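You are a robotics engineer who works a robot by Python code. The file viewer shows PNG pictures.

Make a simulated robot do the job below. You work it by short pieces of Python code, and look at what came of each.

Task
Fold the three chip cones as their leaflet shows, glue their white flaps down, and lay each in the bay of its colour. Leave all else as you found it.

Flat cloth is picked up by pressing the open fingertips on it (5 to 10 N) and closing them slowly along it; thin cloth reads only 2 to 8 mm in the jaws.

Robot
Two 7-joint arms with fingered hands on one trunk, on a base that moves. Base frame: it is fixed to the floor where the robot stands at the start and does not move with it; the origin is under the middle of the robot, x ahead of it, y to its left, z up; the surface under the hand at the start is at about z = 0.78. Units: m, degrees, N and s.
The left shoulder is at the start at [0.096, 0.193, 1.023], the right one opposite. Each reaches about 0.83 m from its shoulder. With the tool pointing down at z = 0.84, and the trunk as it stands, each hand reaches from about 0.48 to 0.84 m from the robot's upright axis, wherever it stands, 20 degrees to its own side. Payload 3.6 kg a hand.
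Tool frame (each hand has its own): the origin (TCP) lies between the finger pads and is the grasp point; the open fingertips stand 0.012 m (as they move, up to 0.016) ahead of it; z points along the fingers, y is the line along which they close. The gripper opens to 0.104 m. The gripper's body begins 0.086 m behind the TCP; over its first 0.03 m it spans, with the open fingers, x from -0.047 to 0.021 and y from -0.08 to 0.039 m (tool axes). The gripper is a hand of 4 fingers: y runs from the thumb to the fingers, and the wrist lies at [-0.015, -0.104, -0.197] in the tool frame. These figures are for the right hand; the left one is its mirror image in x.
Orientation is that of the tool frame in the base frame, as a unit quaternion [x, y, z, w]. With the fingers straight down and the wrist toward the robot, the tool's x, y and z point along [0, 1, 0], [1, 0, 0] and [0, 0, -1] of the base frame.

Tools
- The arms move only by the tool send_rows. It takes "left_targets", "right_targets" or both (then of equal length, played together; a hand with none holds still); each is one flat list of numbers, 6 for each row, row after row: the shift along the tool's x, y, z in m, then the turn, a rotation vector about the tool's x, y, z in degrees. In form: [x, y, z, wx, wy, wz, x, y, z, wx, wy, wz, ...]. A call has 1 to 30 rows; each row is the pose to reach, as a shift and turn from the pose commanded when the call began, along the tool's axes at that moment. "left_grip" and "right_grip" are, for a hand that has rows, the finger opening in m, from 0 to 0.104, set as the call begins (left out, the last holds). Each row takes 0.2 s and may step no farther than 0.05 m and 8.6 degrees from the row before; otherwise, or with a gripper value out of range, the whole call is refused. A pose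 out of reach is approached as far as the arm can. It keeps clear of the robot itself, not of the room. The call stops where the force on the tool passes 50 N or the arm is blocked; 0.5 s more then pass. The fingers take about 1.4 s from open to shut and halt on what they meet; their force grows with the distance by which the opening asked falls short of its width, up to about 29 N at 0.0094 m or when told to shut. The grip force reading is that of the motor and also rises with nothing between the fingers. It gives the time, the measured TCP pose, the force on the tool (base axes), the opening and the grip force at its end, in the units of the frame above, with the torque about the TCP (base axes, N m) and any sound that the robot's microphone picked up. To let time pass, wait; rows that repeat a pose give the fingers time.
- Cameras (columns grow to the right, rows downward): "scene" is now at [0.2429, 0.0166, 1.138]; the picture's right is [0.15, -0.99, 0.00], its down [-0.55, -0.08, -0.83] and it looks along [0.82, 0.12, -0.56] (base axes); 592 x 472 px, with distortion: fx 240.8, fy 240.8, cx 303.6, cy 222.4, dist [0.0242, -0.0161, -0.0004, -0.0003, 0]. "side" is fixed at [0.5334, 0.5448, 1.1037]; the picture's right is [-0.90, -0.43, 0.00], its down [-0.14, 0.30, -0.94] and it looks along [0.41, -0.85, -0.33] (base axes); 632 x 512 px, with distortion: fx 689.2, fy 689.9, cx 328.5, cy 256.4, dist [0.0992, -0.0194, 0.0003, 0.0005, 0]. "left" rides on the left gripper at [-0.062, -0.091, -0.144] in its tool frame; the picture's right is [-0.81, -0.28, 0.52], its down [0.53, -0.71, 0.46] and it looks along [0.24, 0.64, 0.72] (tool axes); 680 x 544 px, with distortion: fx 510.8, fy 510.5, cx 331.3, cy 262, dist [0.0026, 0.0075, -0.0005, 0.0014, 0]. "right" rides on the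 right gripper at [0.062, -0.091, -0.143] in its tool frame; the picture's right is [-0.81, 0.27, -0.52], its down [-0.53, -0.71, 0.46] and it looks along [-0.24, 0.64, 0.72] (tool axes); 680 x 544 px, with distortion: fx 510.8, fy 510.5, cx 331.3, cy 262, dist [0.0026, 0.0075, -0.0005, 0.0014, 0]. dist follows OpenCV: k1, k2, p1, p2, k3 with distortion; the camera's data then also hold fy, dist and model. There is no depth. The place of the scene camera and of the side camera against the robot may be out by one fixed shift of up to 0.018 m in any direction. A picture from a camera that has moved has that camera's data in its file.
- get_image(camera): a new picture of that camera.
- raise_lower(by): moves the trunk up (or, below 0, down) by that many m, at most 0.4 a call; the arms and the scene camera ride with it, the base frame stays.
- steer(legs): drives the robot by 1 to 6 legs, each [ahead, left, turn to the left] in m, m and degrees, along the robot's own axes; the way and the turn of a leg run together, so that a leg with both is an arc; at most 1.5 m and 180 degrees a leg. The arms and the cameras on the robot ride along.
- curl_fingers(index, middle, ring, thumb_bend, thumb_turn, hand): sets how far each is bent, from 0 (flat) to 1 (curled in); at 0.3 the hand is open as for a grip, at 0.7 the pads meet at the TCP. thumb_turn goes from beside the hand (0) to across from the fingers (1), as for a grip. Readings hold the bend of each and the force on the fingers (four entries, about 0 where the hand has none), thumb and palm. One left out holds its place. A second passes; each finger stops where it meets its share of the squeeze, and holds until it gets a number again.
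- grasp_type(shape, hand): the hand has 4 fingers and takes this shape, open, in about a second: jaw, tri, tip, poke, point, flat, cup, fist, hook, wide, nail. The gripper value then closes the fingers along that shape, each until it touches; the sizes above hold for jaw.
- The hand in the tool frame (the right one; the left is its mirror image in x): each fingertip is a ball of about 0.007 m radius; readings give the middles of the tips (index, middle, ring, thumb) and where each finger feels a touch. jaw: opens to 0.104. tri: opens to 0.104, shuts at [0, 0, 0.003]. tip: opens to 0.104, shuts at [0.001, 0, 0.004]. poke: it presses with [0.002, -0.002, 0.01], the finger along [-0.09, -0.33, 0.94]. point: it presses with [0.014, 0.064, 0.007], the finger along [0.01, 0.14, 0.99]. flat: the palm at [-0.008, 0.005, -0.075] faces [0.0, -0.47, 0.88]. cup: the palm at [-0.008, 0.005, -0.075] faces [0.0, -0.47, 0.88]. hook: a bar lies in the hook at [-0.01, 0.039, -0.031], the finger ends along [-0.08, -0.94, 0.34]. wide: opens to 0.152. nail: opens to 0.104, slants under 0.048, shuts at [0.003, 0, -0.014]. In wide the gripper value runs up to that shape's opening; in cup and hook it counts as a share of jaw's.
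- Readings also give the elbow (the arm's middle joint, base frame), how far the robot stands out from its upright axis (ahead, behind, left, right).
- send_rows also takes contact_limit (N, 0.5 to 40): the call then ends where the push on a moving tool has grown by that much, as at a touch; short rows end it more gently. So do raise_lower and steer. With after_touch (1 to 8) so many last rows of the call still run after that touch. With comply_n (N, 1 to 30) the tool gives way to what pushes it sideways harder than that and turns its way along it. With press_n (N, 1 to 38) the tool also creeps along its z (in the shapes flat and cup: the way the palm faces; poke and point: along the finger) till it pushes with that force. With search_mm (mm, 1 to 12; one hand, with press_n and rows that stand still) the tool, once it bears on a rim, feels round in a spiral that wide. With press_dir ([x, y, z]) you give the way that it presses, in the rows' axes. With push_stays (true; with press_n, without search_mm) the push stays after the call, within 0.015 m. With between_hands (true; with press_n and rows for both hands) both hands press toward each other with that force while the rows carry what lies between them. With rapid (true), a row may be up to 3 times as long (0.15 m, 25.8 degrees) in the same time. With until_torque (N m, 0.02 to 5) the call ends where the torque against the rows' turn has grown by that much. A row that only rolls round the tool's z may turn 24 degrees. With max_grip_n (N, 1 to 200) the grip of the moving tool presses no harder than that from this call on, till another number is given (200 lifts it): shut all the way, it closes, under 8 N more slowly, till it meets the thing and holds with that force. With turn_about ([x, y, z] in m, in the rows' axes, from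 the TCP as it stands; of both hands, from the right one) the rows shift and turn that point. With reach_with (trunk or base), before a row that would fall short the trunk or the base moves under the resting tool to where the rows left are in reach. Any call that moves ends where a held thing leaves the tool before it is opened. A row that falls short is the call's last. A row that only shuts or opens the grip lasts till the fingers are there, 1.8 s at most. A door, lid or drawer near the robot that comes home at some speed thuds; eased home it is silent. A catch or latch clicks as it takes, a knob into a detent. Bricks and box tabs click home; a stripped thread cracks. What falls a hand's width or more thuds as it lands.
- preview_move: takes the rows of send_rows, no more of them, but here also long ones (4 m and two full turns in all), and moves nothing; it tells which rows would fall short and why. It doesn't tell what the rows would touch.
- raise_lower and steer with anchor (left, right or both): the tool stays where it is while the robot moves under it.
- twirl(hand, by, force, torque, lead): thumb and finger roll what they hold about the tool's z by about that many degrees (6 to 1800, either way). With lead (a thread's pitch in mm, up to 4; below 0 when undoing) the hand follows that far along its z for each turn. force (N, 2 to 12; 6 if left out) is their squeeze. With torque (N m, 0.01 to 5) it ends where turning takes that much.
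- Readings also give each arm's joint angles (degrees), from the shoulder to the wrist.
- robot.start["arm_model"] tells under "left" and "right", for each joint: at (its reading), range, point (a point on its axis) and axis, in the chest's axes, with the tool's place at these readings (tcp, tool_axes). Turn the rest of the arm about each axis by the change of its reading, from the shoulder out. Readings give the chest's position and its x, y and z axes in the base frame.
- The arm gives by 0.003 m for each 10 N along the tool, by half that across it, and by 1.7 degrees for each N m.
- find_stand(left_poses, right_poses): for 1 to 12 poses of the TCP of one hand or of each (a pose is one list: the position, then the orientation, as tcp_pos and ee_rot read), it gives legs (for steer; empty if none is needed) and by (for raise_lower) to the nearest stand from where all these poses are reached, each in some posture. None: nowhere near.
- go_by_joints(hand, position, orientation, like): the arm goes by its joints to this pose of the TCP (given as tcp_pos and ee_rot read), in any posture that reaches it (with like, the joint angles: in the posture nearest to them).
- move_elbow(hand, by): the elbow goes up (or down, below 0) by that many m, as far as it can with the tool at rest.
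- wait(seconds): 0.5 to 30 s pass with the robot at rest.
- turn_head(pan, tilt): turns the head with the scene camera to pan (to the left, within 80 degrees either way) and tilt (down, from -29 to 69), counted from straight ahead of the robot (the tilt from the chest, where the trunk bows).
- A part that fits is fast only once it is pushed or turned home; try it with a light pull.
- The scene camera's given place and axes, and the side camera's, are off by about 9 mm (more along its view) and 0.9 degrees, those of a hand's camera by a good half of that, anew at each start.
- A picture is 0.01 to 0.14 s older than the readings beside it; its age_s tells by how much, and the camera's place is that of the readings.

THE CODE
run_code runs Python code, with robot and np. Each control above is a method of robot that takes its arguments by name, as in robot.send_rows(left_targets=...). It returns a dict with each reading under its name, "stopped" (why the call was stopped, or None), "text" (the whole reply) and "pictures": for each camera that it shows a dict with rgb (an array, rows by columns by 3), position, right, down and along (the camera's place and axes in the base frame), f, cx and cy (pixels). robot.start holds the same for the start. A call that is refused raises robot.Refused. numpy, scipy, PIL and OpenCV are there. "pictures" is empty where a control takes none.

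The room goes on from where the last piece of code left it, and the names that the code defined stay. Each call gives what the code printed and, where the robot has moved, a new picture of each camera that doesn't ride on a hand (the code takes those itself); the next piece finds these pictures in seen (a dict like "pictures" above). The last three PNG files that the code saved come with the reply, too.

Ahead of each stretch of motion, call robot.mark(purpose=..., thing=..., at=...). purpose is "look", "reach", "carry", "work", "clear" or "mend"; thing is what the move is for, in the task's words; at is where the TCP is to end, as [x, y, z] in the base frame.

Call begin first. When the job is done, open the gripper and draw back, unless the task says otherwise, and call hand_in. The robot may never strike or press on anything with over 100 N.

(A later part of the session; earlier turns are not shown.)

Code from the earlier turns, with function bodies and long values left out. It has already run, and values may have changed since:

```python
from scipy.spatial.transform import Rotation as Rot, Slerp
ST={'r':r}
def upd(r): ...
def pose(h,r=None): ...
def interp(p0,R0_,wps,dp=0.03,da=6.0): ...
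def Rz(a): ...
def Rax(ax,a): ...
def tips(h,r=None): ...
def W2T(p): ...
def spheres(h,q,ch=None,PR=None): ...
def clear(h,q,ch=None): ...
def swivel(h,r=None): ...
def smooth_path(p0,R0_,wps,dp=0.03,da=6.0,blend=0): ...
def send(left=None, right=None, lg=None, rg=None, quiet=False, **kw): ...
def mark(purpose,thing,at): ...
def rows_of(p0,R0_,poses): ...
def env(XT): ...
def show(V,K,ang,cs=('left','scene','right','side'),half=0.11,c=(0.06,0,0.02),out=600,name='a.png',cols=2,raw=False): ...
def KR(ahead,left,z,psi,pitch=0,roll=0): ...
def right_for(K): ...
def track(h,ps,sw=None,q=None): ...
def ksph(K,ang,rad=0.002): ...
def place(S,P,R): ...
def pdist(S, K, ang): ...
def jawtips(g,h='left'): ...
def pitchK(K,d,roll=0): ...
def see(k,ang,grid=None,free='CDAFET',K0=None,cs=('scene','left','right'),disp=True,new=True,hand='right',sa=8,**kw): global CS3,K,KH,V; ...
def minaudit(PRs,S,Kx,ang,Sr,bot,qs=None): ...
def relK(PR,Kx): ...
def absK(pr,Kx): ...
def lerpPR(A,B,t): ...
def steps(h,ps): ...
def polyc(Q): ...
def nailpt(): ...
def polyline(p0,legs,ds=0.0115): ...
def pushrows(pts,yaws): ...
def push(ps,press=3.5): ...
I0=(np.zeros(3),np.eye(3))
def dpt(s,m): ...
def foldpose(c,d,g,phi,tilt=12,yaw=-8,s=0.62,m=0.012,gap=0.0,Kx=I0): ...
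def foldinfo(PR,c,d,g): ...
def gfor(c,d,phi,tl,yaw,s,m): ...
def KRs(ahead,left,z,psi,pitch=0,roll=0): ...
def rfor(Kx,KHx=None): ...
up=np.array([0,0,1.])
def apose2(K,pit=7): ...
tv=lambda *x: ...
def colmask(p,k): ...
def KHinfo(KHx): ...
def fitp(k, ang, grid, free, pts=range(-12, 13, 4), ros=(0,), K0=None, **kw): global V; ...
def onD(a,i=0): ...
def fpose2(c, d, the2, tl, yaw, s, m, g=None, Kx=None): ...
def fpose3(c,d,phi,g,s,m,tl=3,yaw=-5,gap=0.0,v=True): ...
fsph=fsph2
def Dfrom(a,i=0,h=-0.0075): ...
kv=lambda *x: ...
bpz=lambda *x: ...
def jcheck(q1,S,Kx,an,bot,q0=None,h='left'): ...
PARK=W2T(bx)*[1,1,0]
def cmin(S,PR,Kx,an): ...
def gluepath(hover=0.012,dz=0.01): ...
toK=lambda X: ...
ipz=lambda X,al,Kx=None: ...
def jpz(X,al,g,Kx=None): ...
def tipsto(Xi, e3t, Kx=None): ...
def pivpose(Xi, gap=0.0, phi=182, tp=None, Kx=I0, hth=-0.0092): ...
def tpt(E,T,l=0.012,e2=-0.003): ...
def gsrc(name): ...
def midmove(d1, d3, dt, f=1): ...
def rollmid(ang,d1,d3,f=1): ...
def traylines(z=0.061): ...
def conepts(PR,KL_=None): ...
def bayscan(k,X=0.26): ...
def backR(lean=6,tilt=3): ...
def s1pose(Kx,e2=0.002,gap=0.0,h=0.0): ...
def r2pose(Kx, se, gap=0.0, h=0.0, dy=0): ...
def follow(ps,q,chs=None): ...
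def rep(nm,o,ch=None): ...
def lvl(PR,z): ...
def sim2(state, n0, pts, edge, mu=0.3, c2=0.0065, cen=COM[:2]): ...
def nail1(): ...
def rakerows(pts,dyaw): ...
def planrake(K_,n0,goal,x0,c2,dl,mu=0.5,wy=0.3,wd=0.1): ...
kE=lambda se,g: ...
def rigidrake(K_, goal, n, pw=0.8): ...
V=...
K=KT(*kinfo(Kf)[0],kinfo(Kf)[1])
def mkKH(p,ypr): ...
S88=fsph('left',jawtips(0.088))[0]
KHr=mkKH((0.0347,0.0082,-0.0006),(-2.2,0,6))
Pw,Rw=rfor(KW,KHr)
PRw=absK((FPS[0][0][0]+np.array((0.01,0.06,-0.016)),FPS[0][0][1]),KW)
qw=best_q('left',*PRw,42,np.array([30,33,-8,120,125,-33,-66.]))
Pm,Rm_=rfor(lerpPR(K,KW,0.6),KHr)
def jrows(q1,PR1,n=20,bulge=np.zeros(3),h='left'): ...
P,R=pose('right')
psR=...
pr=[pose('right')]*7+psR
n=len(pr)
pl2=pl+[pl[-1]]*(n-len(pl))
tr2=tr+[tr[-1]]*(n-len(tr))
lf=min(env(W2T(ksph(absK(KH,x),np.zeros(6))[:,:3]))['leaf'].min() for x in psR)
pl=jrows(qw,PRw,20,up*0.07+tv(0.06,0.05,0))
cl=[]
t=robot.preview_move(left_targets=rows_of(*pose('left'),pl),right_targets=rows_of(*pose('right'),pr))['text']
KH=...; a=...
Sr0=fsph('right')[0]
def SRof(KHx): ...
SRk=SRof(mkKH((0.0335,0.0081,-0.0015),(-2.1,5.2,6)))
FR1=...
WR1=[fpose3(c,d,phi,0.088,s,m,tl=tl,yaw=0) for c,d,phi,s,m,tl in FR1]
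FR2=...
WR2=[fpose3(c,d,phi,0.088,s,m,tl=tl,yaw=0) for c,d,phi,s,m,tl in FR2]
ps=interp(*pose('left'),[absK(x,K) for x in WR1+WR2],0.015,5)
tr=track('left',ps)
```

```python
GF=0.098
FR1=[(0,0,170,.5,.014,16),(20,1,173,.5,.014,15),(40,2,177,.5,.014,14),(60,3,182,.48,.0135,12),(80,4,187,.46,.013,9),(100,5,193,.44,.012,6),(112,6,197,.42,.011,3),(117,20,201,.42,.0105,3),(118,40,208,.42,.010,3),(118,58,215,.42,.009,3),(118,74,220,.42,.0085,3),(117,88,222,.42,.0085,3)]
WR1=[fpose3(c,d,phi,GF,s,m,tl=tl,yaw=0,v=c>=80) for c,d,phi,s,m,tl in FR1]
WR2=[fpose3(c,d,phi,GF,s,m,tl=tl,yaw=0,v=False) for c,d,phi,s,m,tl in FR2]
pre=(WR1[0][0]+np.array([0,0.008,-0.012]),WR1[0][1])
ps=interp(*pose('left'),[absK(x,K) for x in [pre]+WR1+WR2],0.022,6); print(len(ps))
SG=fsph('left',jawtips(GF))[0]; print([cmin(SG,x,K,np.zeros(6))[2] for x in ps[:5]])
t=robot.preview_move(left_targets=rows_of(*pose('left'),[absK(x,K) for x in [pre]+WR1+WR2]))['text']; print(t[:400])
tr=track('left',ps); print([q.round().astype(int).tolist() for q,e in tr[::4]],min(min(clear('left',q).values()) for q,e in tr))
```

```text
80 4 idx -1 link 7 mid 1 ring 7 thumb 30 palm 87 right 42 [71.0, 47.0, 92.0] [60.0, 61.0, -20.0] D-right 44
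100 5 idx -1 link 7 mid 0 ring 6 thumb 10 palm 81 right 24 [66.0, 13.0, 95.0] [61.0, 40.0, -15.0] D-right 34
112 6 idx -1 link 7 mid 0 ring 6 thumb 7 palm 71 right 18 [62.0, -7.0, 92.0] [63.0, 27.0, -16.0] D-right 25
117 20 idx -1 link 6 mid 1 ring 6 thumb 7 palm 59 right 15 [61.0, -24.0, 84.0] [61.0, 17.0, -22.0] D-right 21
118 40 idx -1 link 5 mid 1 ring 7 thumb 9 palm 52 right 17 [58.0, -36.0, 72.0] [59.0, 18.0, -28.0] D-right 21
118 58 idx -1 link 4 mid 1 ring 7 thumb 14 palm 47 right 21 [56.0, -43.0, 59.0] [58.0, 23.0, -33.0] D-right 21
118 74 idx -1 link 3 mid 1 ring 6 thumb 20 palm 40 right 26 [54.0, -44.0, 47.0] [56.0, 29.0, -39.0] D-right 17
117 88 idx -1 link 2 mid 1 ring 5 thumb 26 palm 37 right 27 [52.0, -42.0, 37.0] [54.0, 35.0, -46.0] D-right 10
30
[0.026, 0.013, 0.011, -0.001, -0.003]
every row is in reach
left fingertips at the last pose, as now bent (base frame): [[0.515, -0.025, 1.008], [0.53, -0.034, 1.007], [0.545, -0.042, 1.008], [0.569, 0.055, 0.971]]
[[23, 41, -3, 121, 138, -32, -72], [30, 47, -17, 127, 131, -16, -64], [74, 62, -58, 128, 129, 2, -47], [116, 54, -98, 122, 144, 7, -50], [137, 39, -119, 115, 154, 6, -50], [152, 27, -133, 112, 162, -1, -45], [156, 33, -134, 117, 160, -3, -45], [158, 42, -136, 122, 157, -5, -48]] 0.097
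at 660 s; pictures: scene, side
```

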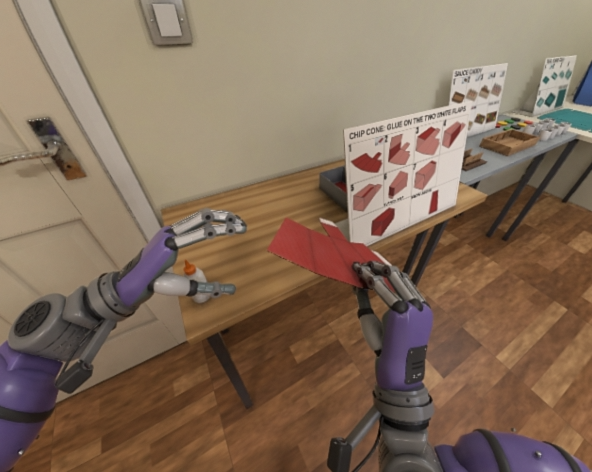

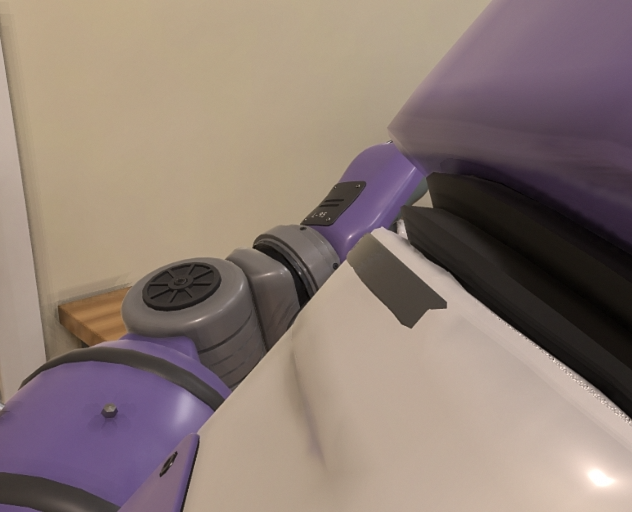

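```python
L0=relK(pose('left'),K); rel1=interp(*L0,[pre]+WR1[:7],0.02,6); rel2=interp(*WR1[6],WR1[7:]+WR2,0.012,5); n=len(rel1); print(n,len(rel2))
hd=ST['r']['robot x, y, heading']; print(Rot.from_matrix(Rz(-hd[2])@K[1]).as_euler('ZYX',degrees=True))
for psi,pit,rol,z,lf in ((22,5,10,0.96,-0.075),(22,5,0,0.96,-0.075),(30,0,5,0.96,-0.075),(35,0,0,0.94,-0.075),(15,0,5,0.96,-0.075),(30,0,-5,0.94,-0.06)):
    Kn=KR(0.43,lf,z,psi,pit,rol); Ks=[lerpPR(K,Kn,np.clip((i-2)/(n-3),0,1)) for i in range(n)]
    Ls=[absK(x,k) for x,k in zip(rel1,Ks)]+[absK(x,Kn) for x in rel2]; Rs=[right_for(k) for k in Ks]; tr=track('left',Ls); trr=track('right',Rs)
    print(psi,pit,rol,[q.round().astype(int).tolist() for q,e in tr[6::7]],round(max(e for q,e in tr),4),min(min(clear('left',q).values()) for q,e in tr),'R',trr[-1][0].round(),steps('left',Ls))
```

```text
15 19
[23.7584  4.7836 31.4604]
22 5 10 [[33, 41, -18, 124, 132, -19, -66], [59, 41, -41, 118, 123, -14, -58], [112, 47, -98, 116, 119, 3, -33], [114, 54, -100, 121, 120, 0, -35]] 0.0002 0.097 R [ 65.  49. -88. 120.  80.  74. -53.] (np.float64(0.018), np.float64(5.0))
22 5 0 [[30, 35, -14, 122, 134, -24, -71], [45, 28, -26, 114, 128, -25, -73], [76, 44, -62, 115, 111, -9, -42], [73, 51, -59, 120, 113, -11, -44]] 0.0002 0.082 R [ 67.  52. -89. 120.  77.  69. -56.] (np.float64(0.018), np.float64(5.0))
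30 0 5 [[29, 38, -15, 126, 131, -19, -70], [49, 40, -37, 124, 121, -7, -67], [104, 50, -94, 124, 147, 16, -71], [108, 57, -98, 130, 149, 15, -73]] 0.0002 0.097 R [ 68.  51. -90. 115.  70.  72. -42.] (np.float64(0.018), np.float64(5.0))
35 0 0 [[25, 34, -13, 125, 131, -21, -75], [35, 28, -25, 123, 121, -14, -80], [84, 49, -79, 125, 141, 19, -78], [85, 57, -82, 131, 142, 19, -78]] 0.0002 0.097 R [ 70.  51. -93. 109.  63.  72. -35.] (np.float64(0.018), np.float64(5.0))
15 0 5 [[34, 37, -16, 120, 134, -25, -69], [54, 31, -31, 110, 127, -31, -69], [77, 39, -56, 111, 107, -24, -42], [76, 47, -54, 116, 110, -26, -44]] 0.0002 0.071 R [ 64.  46. -87. 117.  76.  78. -60.] (np.float64(0.018), np.float64(5.0))
30 0 -5 [[25, 31, -11, 122, 134, -26, -77], [33, 21, -17, 116, 129, -30, -86], [63, 46, -55, 120, 111, -1, -55], [55, 51, -48, 125, 102, -5, -47]] 0.0002 0.095 R [ 70.  50. -92. 111.  65.  70. -45.] (np.float64(0.018), np.float64(5.0))
at 660 s; pictures: none, as the robot has not moved
```

```python
Kn=KR(0.43,-0.075,0.96,22,5,0); rel1=interp(*L0,[pre]+WR1[:7],0.017,6); n=len(rel1)
Ks=[lerpPR(K,Kn,np.clip((i-2)/(n-3),0,1)) for i in range(n)]; Ls=[absK(x,k) for x,k in zip(rel1,Ks)]; Rs=[right_for(k) for k in Ks]; print(n,steps('left',Ls),steps('right',Rs))
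mark('work','side panels of the red chip cone',Ls[-1][0])
r=send(left=Ls,right=Rs,lg=GF,max_grip_n=24); print(r['left_touch'],r['left_fingertips'])
a=fitp('red',[112,6,0,0,0,0],dict(C=range(100,126,5),D=range(0,30,8)),'CDA',pts=(-4,0,4),ros=(-4,0,4),half=0.11,c=(0.05,0.0,0.04)); print(onD(a),onD(a,1),toK(tips('left')))
```

```text
17 (np.float64(0.017), np.float64(2.3)) (np.float64(0.001), np.float64(2.2))
t 664.2 stopped: None
  left p [0.521, -0.0352, 0.995] q [0.781, -0.192, -0.225, 0.551] F [0.1, 0.6, 0.6] open 0.0969 gf 0.0 ff [0.3, 0.1, 0.1, 0.0, 0.0, 0.0] J [47.8, 28.2, -29.2, 113.0, 126.1, -24.7, -73.0] elb [0.6562, 0.4201, 0.8722]
  right p [0.4874, -0.0187, 0.9553] q [0.593, 0.386, 0.308, 0.636] F [-0.3, 0.7, 0.1] open 0.0002 gf 23.9 ff [17.1, 3.6, 2.2, 0.0, 22.7, 0.0] J [67.6, 52.4, -89.6, 120.6, 77.5, 69.1, -56.5] elb [0.0454, -0.0179, 0.9602]
  > left joints allow a turn about the tool's z of: [320.0, -70.0]
  > right joints allow a turn about the tool's z of: [130.0, -80.0]
Traceback (most recent call last):
  File "code382", line 5, in <module>
    r=send(left=Ls,right=Rs,lg=GF,max_grip_n=24); print(r['left_touch'],r['left_fingertips'])
                                                        ~^^^^^^^^^^^^^^
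KeyError: 'left_touch'
at 664 s; pictures: scene, side
```

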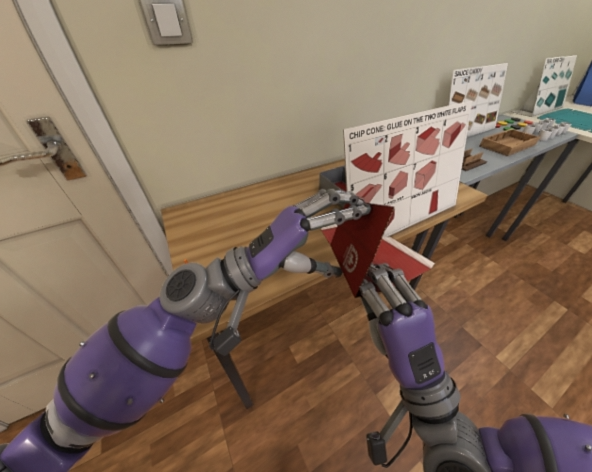

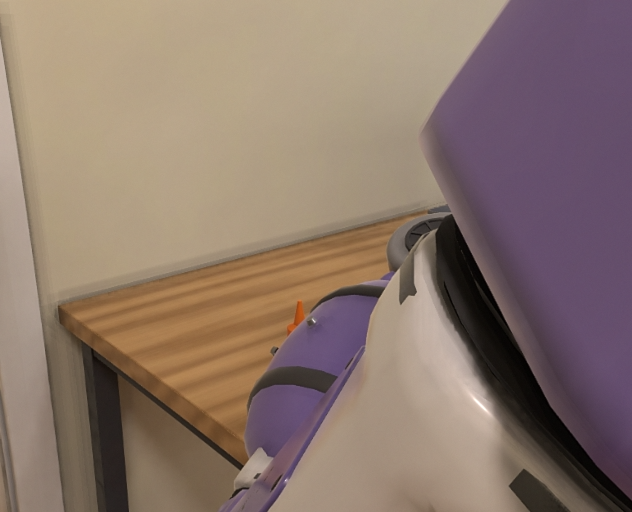

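```python
a=fitp('red',[112,6,0,0,0,0],dict(C=range(100,126,5),D=range(0,30,8)),'CDA',pts=(-4,0,4),ros=(-4,0,4),half=0.11,c=(0.05,0.0,0.04)); print(onD(a),onD(a,1),toK(tips('left')),ST['r']['right_touch'])
```

```text
coarse [(5460, 4, 4, [105.0, 16.0, 0.0, 0.0, 0.0, 0.0]), (5495, 4, 4, [100.0, 24.0, 0.0, 0.0, 0.0, 0.0])]
fit [47, 26, 44] inl 0.94 ang {'C': 110.0, 'D': 5.6, 'A': -0.1, 'F': 0.0, 'E': 0.0, 'T': 0.0} sd [0.6 0.5 0.2 1.1 2.2 1.2]
in hand (array([ 0.0328,  0.0105, -0.0013]), array([-1.5,  7.3,  7.4]))
s 0.38 m 0.0099 h -0.0074 s 0.52 m 0.0031 h -0.0084 [[ 0.0591 -0.0044  0.095 ]
 [ 0.0766 -0.0056  0.095 ]
 [ 0.0936 -0.0009  0.0964]
 [ 0.064   0.0298 -0.0123]] [[0.0058, 0.0014, 0.0042], [-0.0088, -0.0016, 0.0033], [-0.0275, -0.0033, -0.0011], [-0.0004, -0.0007, 0.0027]]
at 664 s; pictures: a.png
```

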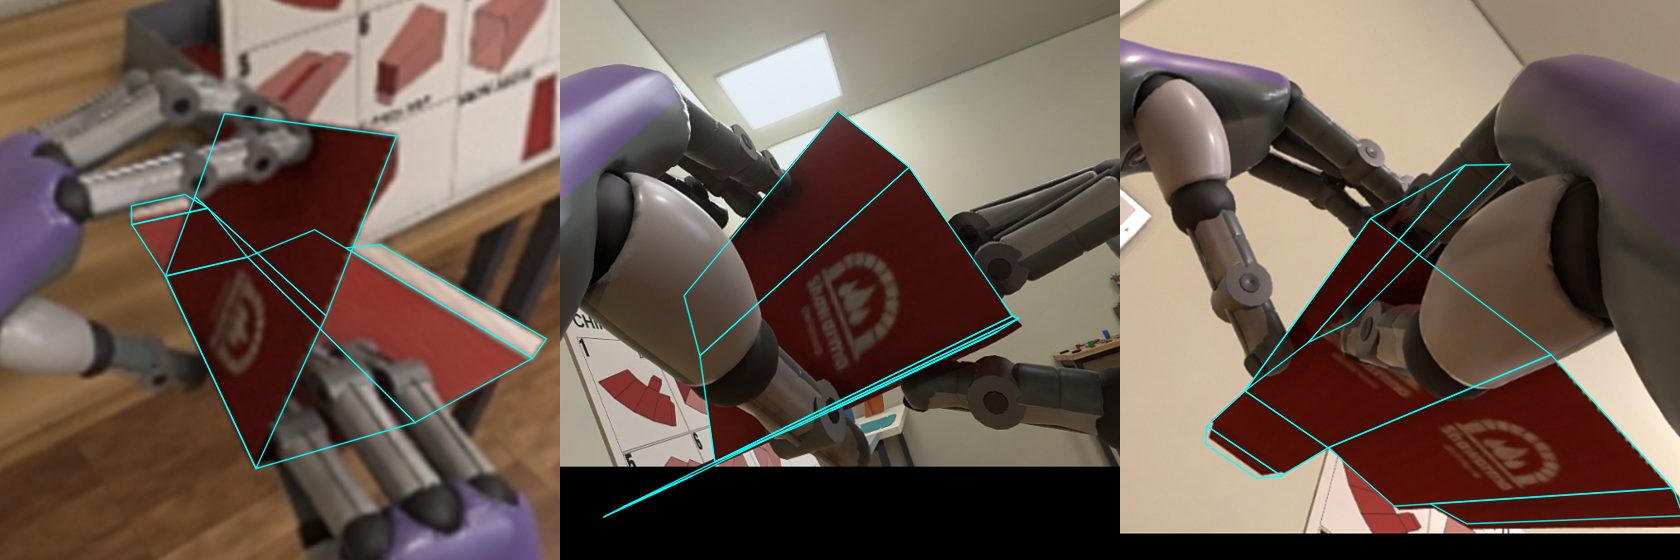

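```python
FRb=[(116,16,200,.40,.0105,3),(117,35,206,.41,.0105,3),(117,52,213,.42,.010,3),(117,68,218,.42,.0095,3)]
Wb=[fpose3(c,d,phi,GF-0.001,s,m,tl=tl,yaw=0,v=False) for c,d,phi,s,m,tl in FRb]
Kf=K; ps=interp(*pose('left'),[absK(x,Kf) for x in Wb],0.01,4); print(len(ps))
mark('work','side panels of the red chip cone',ps[-1][0])
r=send(left=ps); print(r.get('left_touch'),r['right_finger forces'],r['right_touch'])
a=fitp('red',[117,65,0,0,0,0],dict(C=range(112,131,4),D=range(35,75,8)),'CDA',pts=(-4,0,4),ros=(-4,0,4),half=0.1,c=(0.05,0.0,0.035)); print(Dfrom(a),onD(a),onD(a,1),toK(tips('left')))
```

```text
8
t 666.3 stopped: None
  left p [0.5005, -0.0475, 0.9648] q [0.868, -0.221, -0.204, 0.395] F [-0.5, -0.3, 0.8] open 0.0969 gf 0.1 ff [0.9, 0.0, 0.0, 0.0, 0.1, 0.0] J [84.2, 46.2, -70.6, 115.3, 109.4, -5.3, -34.7] elb [0.7613, 0.3877, 0.9972]
  > left joints allow a turn about the tool's z of: [180.0, 0.0]
[[-0.0079, 0.0513, 0.0085], None, None, None] [20.1, 3.1, 2.6, 0.0, 23.1, 0.1] [[0.0069, 0.0014, 0.0033], [-0.0101, -0.0005, 0.0028], [-0.0268, -0.0027, -0.0009], [0.0001, -0.0011, 0.0036]]
coarse [(5337, 4, 0, [124.0, 59.0, 0.0, 0.0, 0.0, 0.0]), (5359, 4, 0, [120.0, 67.0, 0.0, 0.0, 0.0, 0.0])]
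fit [34, 48, 49] inl 0.97 ang {'C': 123.5, 'D': 59.2, 'A': -1.8, 'F': 0.0, 'E': 0.0, 'T': 0.0} sd [0.5 0.4 0.2 0.8 0.9 1.2]
in hand (array([ 0.0318,  0.0099, -0.0025]), array([-3.9, 12. ,  5.9]))
60.0 s 0.39 m 0.0141 h -0.0070 s 0.53 m 0.0100 h -0.0118 [[ 0.0514 -0.0434  0.0514]
 [ 0.0688 -0.0441  0.0532]
 [ 0.0855 -0.0395  0.0568]
 [ 0.0564  0.0278 -0.034 ]]
at 667 s; pictures: scene, side, a.png
```

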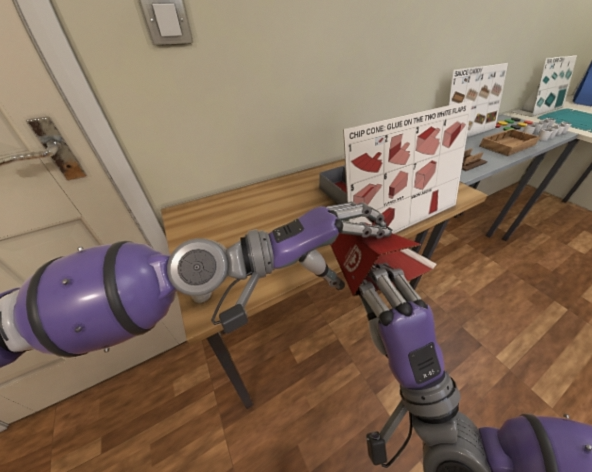

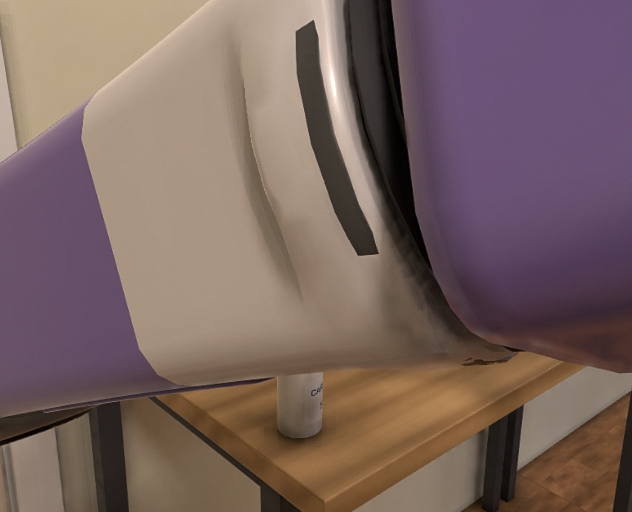

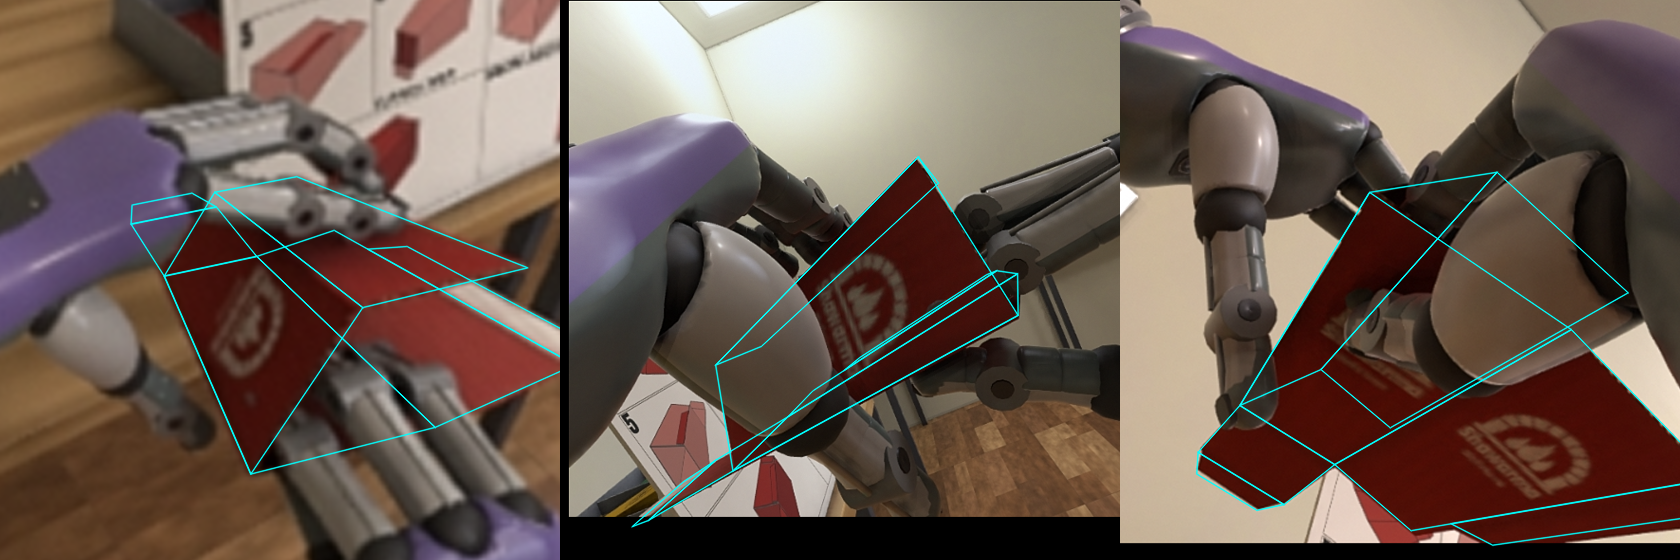

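```python
FRb=[(124,72,222,.39,.012,2),(124,86,226,.39,.011,2)]
Wb=[fpose3(c,d,phi,GF-0.001,s,m,tl=tl,yaw=0,v=False) for c,d,phi,s,m,tl in FRb]
Kf=K; ps=interp(*pose('left'),[absK(x,Kf) for x in Wb],0.008,4); print(len(ps),track('left',ps)[-1])
mark('work','side panels of the red chip cone',ps[-1][0])
r=send(left=ps); print(r.get('left_touch'),r['right_finger forces'],r['right_touch'])
a=fitp('red',[124,84,0,0,0,0],dict(C=range(118,131,4),D=(84,)),'CA',pts=(-4,0,4),ros=(-4,0,4),disp=False); a[1]=Dfrom(a); print(a,onD(a),onD(a,1),toK(tips('left')))
show(V,K,a,cs=('scene','left','right'),half=0.1,c=(0.05,0.0,0.03),cols=3,out=560)
```

```text
4 (array([ 89.0044,  45.9206, -74.0149, 113.2626, 109.7229, -12.3494, -29.3007]), np.float64(4.3462380644568354e-05))
t 668.1 stopped: None
  left p [0.4981, -0.0391, 0.9491] q [0.886, -0.243, -0.218, 0.328] F [0.2, -1.5, 1.0] open 0.096 gf 0.0 ff [2.2, 0.0, 0.1, 0.1, 0.0, 0.0] J [91.4, 46.5, -77.0, 113.5, 112.4, -10.6, -31.3] elb [0.7701, 0.3758, 1.0207]
  > left joints allow a turn about the tool's z of: [170.0, 0.0]
[[-0.0091, 0.0361, -0.0352], None, None, None] [18.9, 2.9, 2.6, 0.1, 23.8, 0.1] [[0.0074, 0.0013, 0.0044], [-0.0098, -0.0008, 0.0013], [-0.0266, -0.0039, -0.0009], [0.0004, -0.0006, 0.0026]]
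coarse [(5716, 0, 4, [122.0, 84.0, 0.0, 0.0, 0.0, 0.0]), (5723, 0, 4, [118.0, 84.0, 0.0, 0.0, 0.0, 0.0])]
fit [26, 48, 48] inl 0.91 ang {'C': 124.6, 'D': 84.0, 'A': -13.6, 'F': 0.0, 'E': 0.0, 'T': 0.0} sd [0.5 0.6 0.2 1.1 1.4]
in hand (array([ 0.0315,  0.0098, -0.0035]), array([-4.4, 12. ,  3.4]))
[124.6346  88.     -13.6489   0.       0.       0.    ] s 0.40 m 0.0102 h -0.0074 s 0.54 m 0.0072 h -0.0094 [[ 0.0487 -0.0447  0.0285]
 [ 0.0658 -0.0451  0.0275]
 [ 0.0828 -0.0417  0.031 ]
 [ 0.0515  0.0412 -0.0451]]
at 668 s; pictures: scene, side, a.png
```

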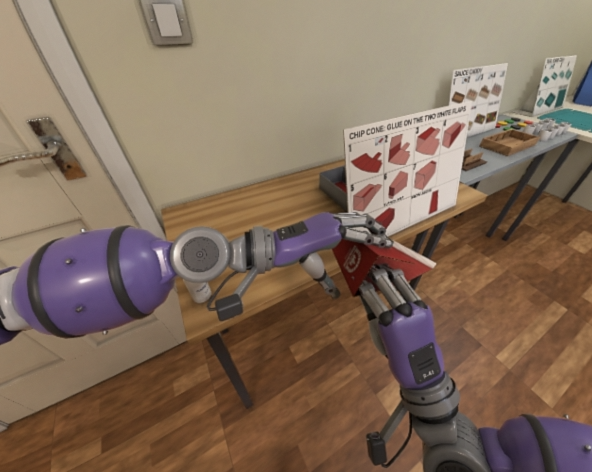

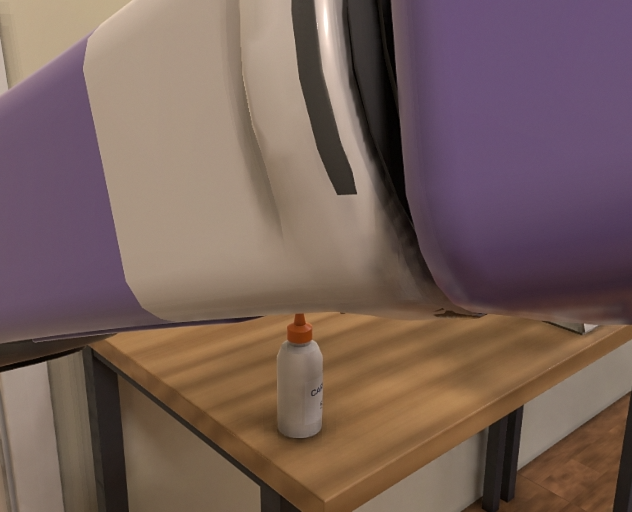

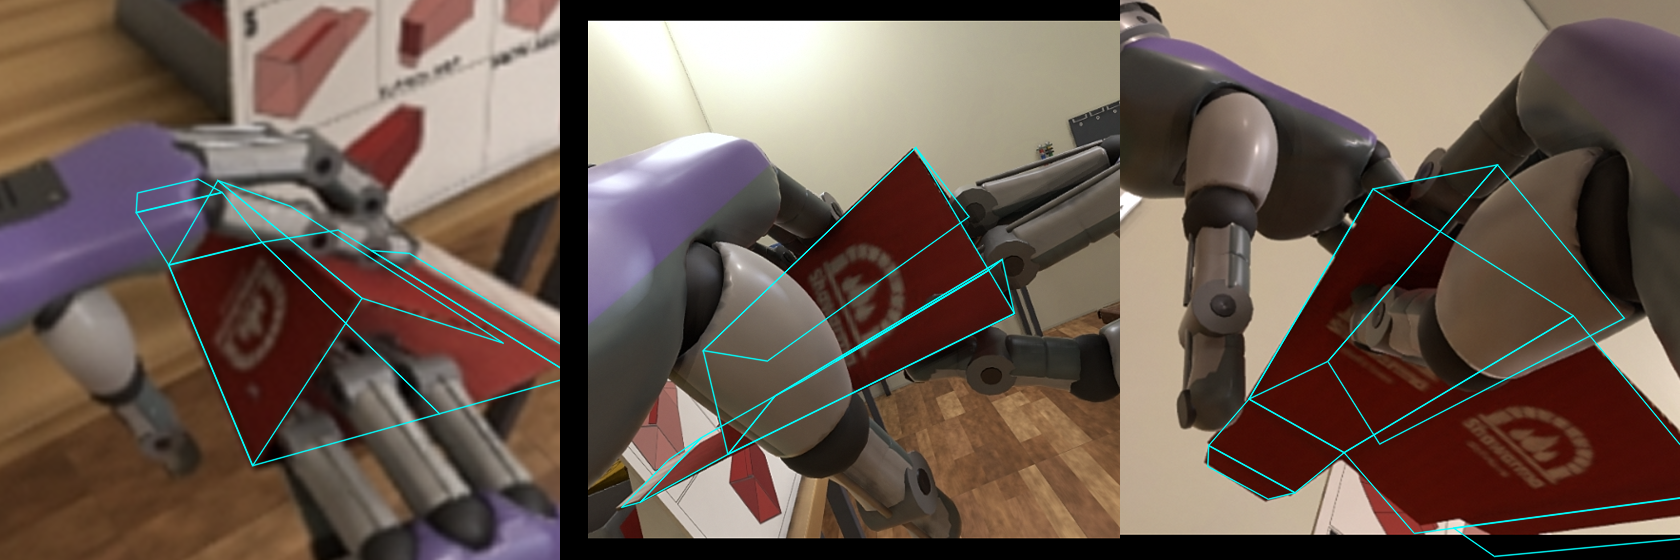

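```python
a=see('red',[124,86,0,0,0,0],free='C',K0=pitchK(K,0,3),new=False,disp=False); a[1]=Dfrom(a); print(a,onD(a),toK(tips('left')))
SRk=place(fsph('right')[0],*relK(pose('right'),K))
FRc=[(114,90,229,.40,.011,2,-0.5),(101,99,226,.41,.011,2,-1.2),(88,110,223,.42,.011,2,-1.8),(75,124,220,.42,.012,2,-2)]
Wc=[absK(fpose3(c,d,phi,GF-0.001,s,m,tl=tl,yaw=0),pitchK(K,dp)) for c,d,phi,s,m,tl,dp in FRc]
ps=interp(*pose('left'),Wc,0.009,4); print(len(ps),track('left',ps)[-1])
mark('work','side panels of the red chip cone',ps[-1][0])
r=send(left=ps); print(r.get('left_touch'),r['right_finger forces'])
a=fitp('red',[75,124,0,0,0,0],dict(C=range(70,126,7),D=range(90,135,10)),'CD',pts=(-6,-3,0),ros=(-4,0,4),disp=False); print(a)
a[1]=Dfrom(a); print(a,onD(a),onD(a,1),toK(tips('left')))
show(V,K,a,cs=('scene','left','right'),half=0.1,c=(0.05,0.0,0.03),cols=3,out=560)
```

```text
fit [37, 49, 55] inl 0.93 ang {'C': 121.5, 'D': 86.0, 'A': 0.0, 'F': 0.0, 'E': 0.0, 'T': 0.0} sd [0.2 0.2 0.2 0.8]
in hand (array([ 0.0316,  0.0098, -0.0026]), array([-4. , 11.5,  6.2]))
[121.5272  88.5      0.       0.       0.       0.    ] s 0.39 m 0.0098 h -0.0074 [[ 0.0487 -0.0433  0.0319]
 [ 0.0658 -0.0438  0.0308]
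 [ 0.0828 -0.0404  0.0339]
 [ 0.0515  0.0389 -0.0458]]
114 90 idx -1 link 3 mid 2 ring 6 thumb 26 palm 40 right 29 [50.0, -37.0, 41.0] [53.0, 48.0, -32.0] D-right 16
101 99 idx -1 link 3 mid 2 ring 6 thumb 31 palm 41 right 31 [51.0, -26.0, 47.0] [54.0, 55.0, -30.0] D-right 17
88 110 idx -1 link 3 mid 1 ring 6 thumb 39 palm 40 right 33 [51.0, -13.0, 50.0] [54.0, 64.0, -32.0] D-right 16
75 124 idx -1 link 2 mid 1 ring 5 thumb 49 palm 39 right 30 [50.0, 0.0, 48.0] [54.0, 73.0, -37.0] D-right 14
8 (array([ 73.9136,  51.0459, -58.2088, 117.1791, 123.7105, -16.3723, -49.9491]), np.float64(2.8932312532206837e-05))
t 670.2 stopped: None
  left p [0.5249, -0.0097, 0.9634] q [0.866, -0.242, -0.218, 0.378] F [0.3, 0.0, 1.0] open 0.0953 gf 0.0 ff [0.5, 0.0, 0.1, 0.0, 0.0, 0.0] J [73.7, 50.6, -57.3, 116.7, 123.3, -17.3, -49.3] elb [0.7594, 0.427, 0.9821]
  > left joints allow a turn about the tool's z of: [170.0, -10.0]
[[-0.0069, 0.0509, 0.0063], None, None, None] [16.5, 3.2, 2.8, 0.1, 23.0, 0.0]
coarse [(6533, 0, 0, [77.0, 120.0, 0.0, 0.0, 0.0, 0.0]), (6574, 0, 0, [77.0, 110.0, 0.0, 0.0, 0.0, 0.0])]
fit [31, 42, 89] inl 0.92 ang {'C': 72.5, 'D': 116.1, 'A': 0.0, 'F': 0.0, 'E': 0.0, 'T': 0.0} sd [0.2 0.2 0.2 0.6 0.9]
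in hand (array([ 0.0326,  0.0118, -0.0013]), array([-1.9, 10. ,  5.6]))
[ 72.4646 116.0943   0.       0.       0.       0.    ]
[ 72.4646 118.5      0.       0.       0.       0.    ] s 0.40 m 0.0108 h -0.0076 s 0.56 m 0.0084 h -0.0091 [[ 0.0496  0.0012  0.0527]
 [ 0.067  -0.0008  0.0509]
 [ 0.0842  0.0022  0.054 ]
 [ 0.057   0.0758 -0.0325]]
at 670 s; pictures: scene, side, a.png
```

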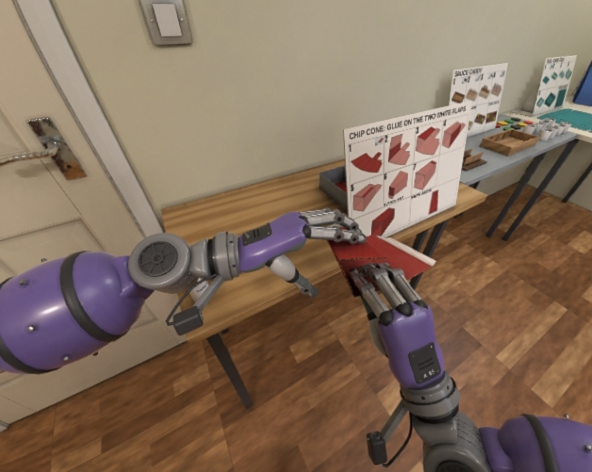

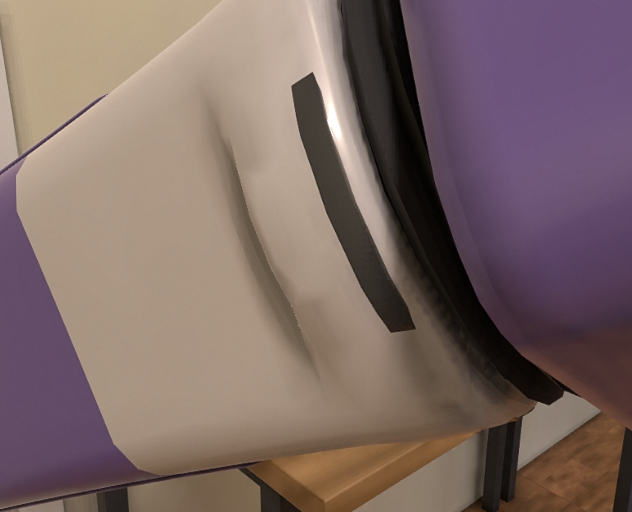

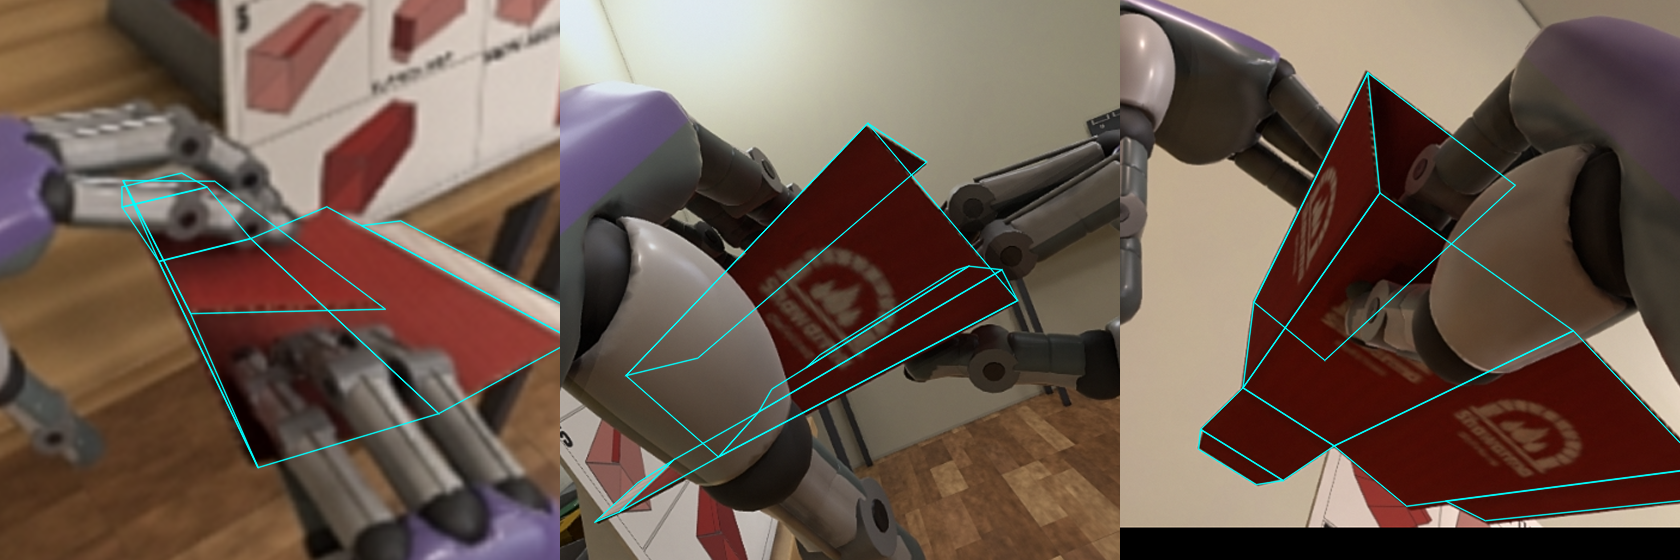

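```python
SRk=place(fsph('right')[0],*relK(pose('right'),K))
print('    ',list(range(120,171,5)))
for c in range(75,24,-5): print(c,[round(1000*float(pdist(SRk,I0,[c,d,0,0,0,0])['D'].min())) for d in range(120,171,5)])
for c,d,m in ((66,128,.016),(57,139,.020),(48,149,.023),(40,157,.024),(34,162,.024),(30,165,.024)):
    PR=fpose3(c,d,217,GF-0.002,0.43,m,tl=0,yaw=0)
```

```text
[120, 125, 130, 135, 140, 145, 150, 155, 160, 165, 170]
75 [16, 11, 8, 3, -1, -6, -6, -3, -4, -9, -7]
70 [20, 15, 10, 5, 0, -4, -5, -1, -4, -9, -6]
65 [23, 17, 12, 7, 2, -1, -2, 0, -5, -9, -5]
60 [25, 20, 14, 9, 5, 1, 1, 0, -5, -9, -5]
55 [28, 23, 17, 12, 8, 5, 3, 0, -5, -8, -4]
50 [31, 26, 20, 15, 11, 8, 6, 1, -4, -7, -4]
45 [34, 29, 24, 19, 14, 11, 6, 1, -3, -6, -3]
40 [37, 32, 27, 22, 18, 13, 7, 2, -2, -4, -2]
35 [39, 35, 30, 24, 19, 14, 8, 3, -1, -3, -1]
30 [41, 36, 31, 26, 20, 15, 10, 5, 1, -1, 0]
25 [42, 38, 33, 27, 22, 16, 11, 6, 3, 0, 1]
66 128 idx -1 link 2 mid 2 ring 6 thumb 55 palm 43 right 32 [52.0, 12.0, 49.0] [58.0, 80.0, -39.0] D-right 14
57 139 idx -1 link 2 mid 1 ring 5 thumb 67 palm 45 right 31 [52.0, 24.0, 45.0] [58.0, 91.0, -43.0] D-right 7
48 149 idx -1 link 2 mid 1 ring 4 thumb 77 palm 48 right 29 [52.0, 34.0, 40.0] [58.0, 101.0, -48.0] D-right 7
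40 157 idx -1 link 2 mid 0 ring 3 thumb 77 palm 49 right 28 [52.0, 40.0, 35.0] [58.0, 108.0, -53.0] D-right 0
34 162 idx -1 link 2 mid -0 ring 3 thumb 76 palm 49 right 27 [52.0, 44.0, 31.0] [58.0, 111.0, -57.0] D-right -1
30 165 idx -1 link 2 mid -0 ring 2 thumb 76 palm 49 right 27 [52.0, 46.0, 28.0] [58.0, 113.0, -60.0] D-right -1
at 670 s; pictures: none, as the robot has not moved
```

```python
Wd=[absK(fpose3(c,d,217,GF-0.002,0.43,m,tl=0,yaw=0,v=False),pitchK(K,0.3*i/4,-1.0*i/4)) for i,(c,d,m) in enumerate(((66,129,.016),(57,140,.020),(48,150,.023),(41,158,.024),(37,163,.024)))]
ps=interp(*pose('left'),Wd,0.009,4); print(len(ps),track('left',ps)[-1])
mark('work','side panels of the red chip cone',ps[-1][0])
r=send(left=ps); print(r.get('left_touch'),r['right_finger forces'],r['right_touch'])
a=fitp('red',[38,160,0,0,0,0],dict(C=range(30,56,5),D=range(140,171,6)),'CD',pts=(-3,0,3),ros=(-4,0,4),half=0.1,c=(0.05,0.0,0.03)); print(a,Dfrom(a),onD(a),onD(a,1),toK(tips('left')))
```

```text
8 (array([ 52.0661,  51.0485, -39.9973, 119.263 , 130.7932, -20.6967, -66.2989]), np.float64(0.00012420685748455428))
t 672.4 stopped: None
  left p [0.5433, 0.0228, 0.9379] q [0.854, -0.219, -0.213, 0.421] F [-0.2, -0.1, 0.4] open 0.0946 gf 0.0 ff [0.3, 0.1, 0.0, 0.1, 0.0, 0.0] J [51.9, 50.3, -39.4, 118.6, 130.3, -21.6, -65.8] elb [0.7281, 0.4828, 0.9408]
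  > left joints allow a turn about the tool's z of: [170.0, -50.0]
[[-0.0064, 0.0468, 0.0096], None, None, None] [17.0, 3.0, 3.7, 0.0, 24.2, 0.1] [[0.0063, -0.0006, 0.0031], [-0.0099, -0.0011, 0.0028], [-0.0269, -0.0009, -0.0003], [-0.0008, -0.002, 0.0032]]
coarse [(6612, 3, -4, [30.0, 164.0, 0.0, 0.0, 0.0, 0.0]), (6646, 3, -4, [30.0, 170.0, 0.0, 0.0, 0.0, 0.0])]
fit [44, 7, 89] inl 0.95 ang {'C': 17.1, 'D': 159.5, 'A': 0.0, 'F': 0.0, 'E': 0.0, 'T': 0.0} sd [0.3 0.2 0.2 0.9 0.9]
in hand (array([ 0.0327,  0.0115, -0.0029]), array([-1.1, 10.7,  3.8]))
[ 17.0929 159.4864   0.       0.       0.       0.    ] 160.5 s 0.44 m 0.0149 h -0.0067 s 0.58 m 0.0122 h -0.0122 [[ 0.0535  0.0435  0.0253]
 [ 0.0695  0.0395  0.0298]
 [ 0.0864  0.0431  0.0331]
 [ 0.0598  0.1108 -0.0582]]
at 673 s; pictures: scene, side, a.png
```

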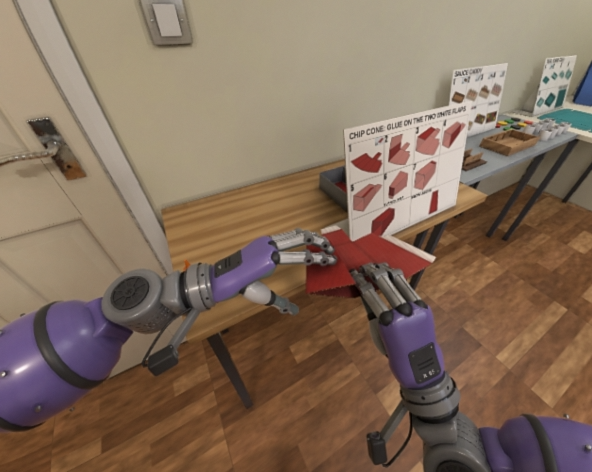

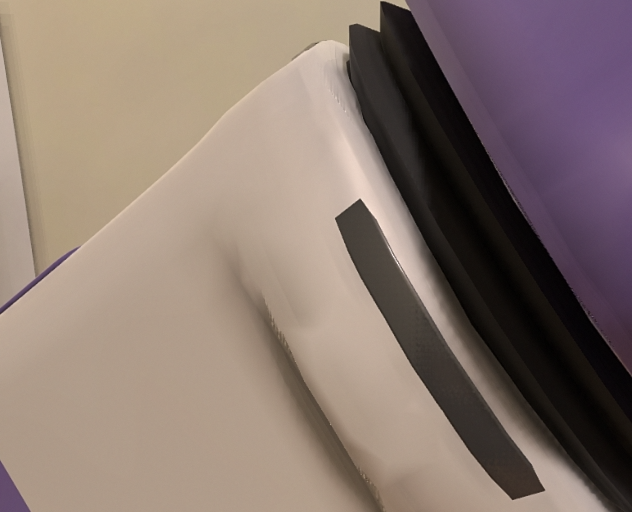

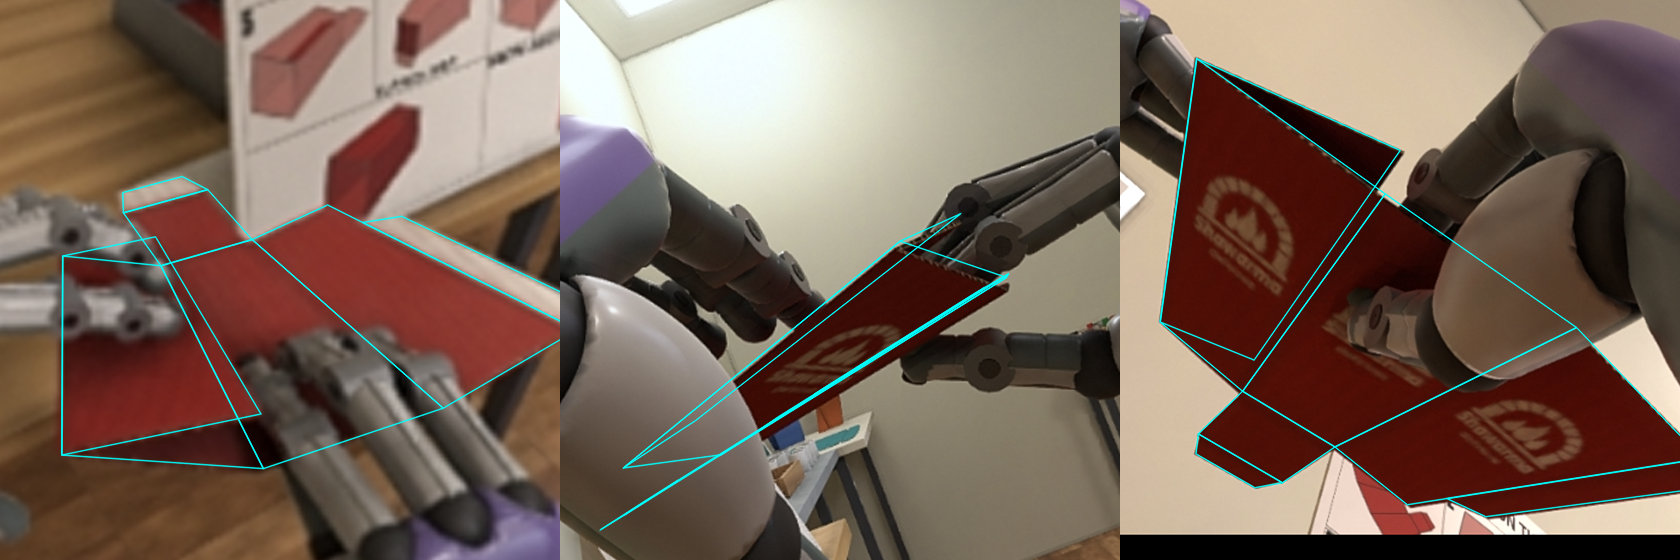

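```python
r=upd(robot.wait(seconds=4.5))
P1,R=pose('left'); R2=K[1]@Rax([1,0,0],-8)@K[1].T@R
ps=smooth_path(P1,R,[(P1+kv(0,0.010,0.038),R),(P1+kv(0.005,0.045,0.066),R2)],0.014,4,1); SG=fsph('left')[0]
print([cmin(SG,x,K,[52,92,0,0,0,0])[2] for x in ps],track('left',ps)[-1])
mark('clear','red chip cone',ps[-1][0])
r=send(left=ps)
a=fitp('red',[52,92,0,0,0,0],dict(C=range(35,70,6),D=range(75,115,7)),'CDA',pts=(-4,0),ros=(0,3),half=0.11,c=(0.05,0.0,0.03))
```

```text
[-0.009, -0.005, 0.0, 0.012, 0.025, 0.037, 0.049] (array([ 41.1254,  52.5687, -20.7494, 122.1054, 141.8883, -27.4978, -71.1223]), np.float64(4.389198741422063e-06))
t 679.8 stopped: None
  left p [0.5828, 0.053, 1.0005] q [0.824, -0.204, -0.227, 0.477] F [-0.6, 0.1, 0.2] open 0.0968 gf 0.1 ff [0.1, 0.0, 0.1, 0.0, 0.0, 0.0] J [42.0, 52.7, -21.2, 121.9, 141.8, -27.4, -70.5] elb [0.7186, 0.5131, 0.9435]
  > left joints allow a turn about the tool's z of: [170.0, -50.0]
coarse [(5724, 0, 3, [35.0, 96.0, 0.0, 0.0, 0.0, 0.0]), (5996, 0, 3, [35.0, 89.0, 0.0, 0.0, 0.0, 0.0])]
fit [52, 34, 88] inl 0.93 ang {'C': 36.5, 'D': 92.9, 'A': -2.8, 'F': 0.0, 'E': 0.0, 'T': 0.0} sd [0.5 0.4 0.2 0.9 0.7 1.1]
in hand (array([ 0.0321,  0.0111, -0.0015]), array([-3.3,  7.7,  3.9]))
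at 680 s; pictures: scene, side, a.png
```

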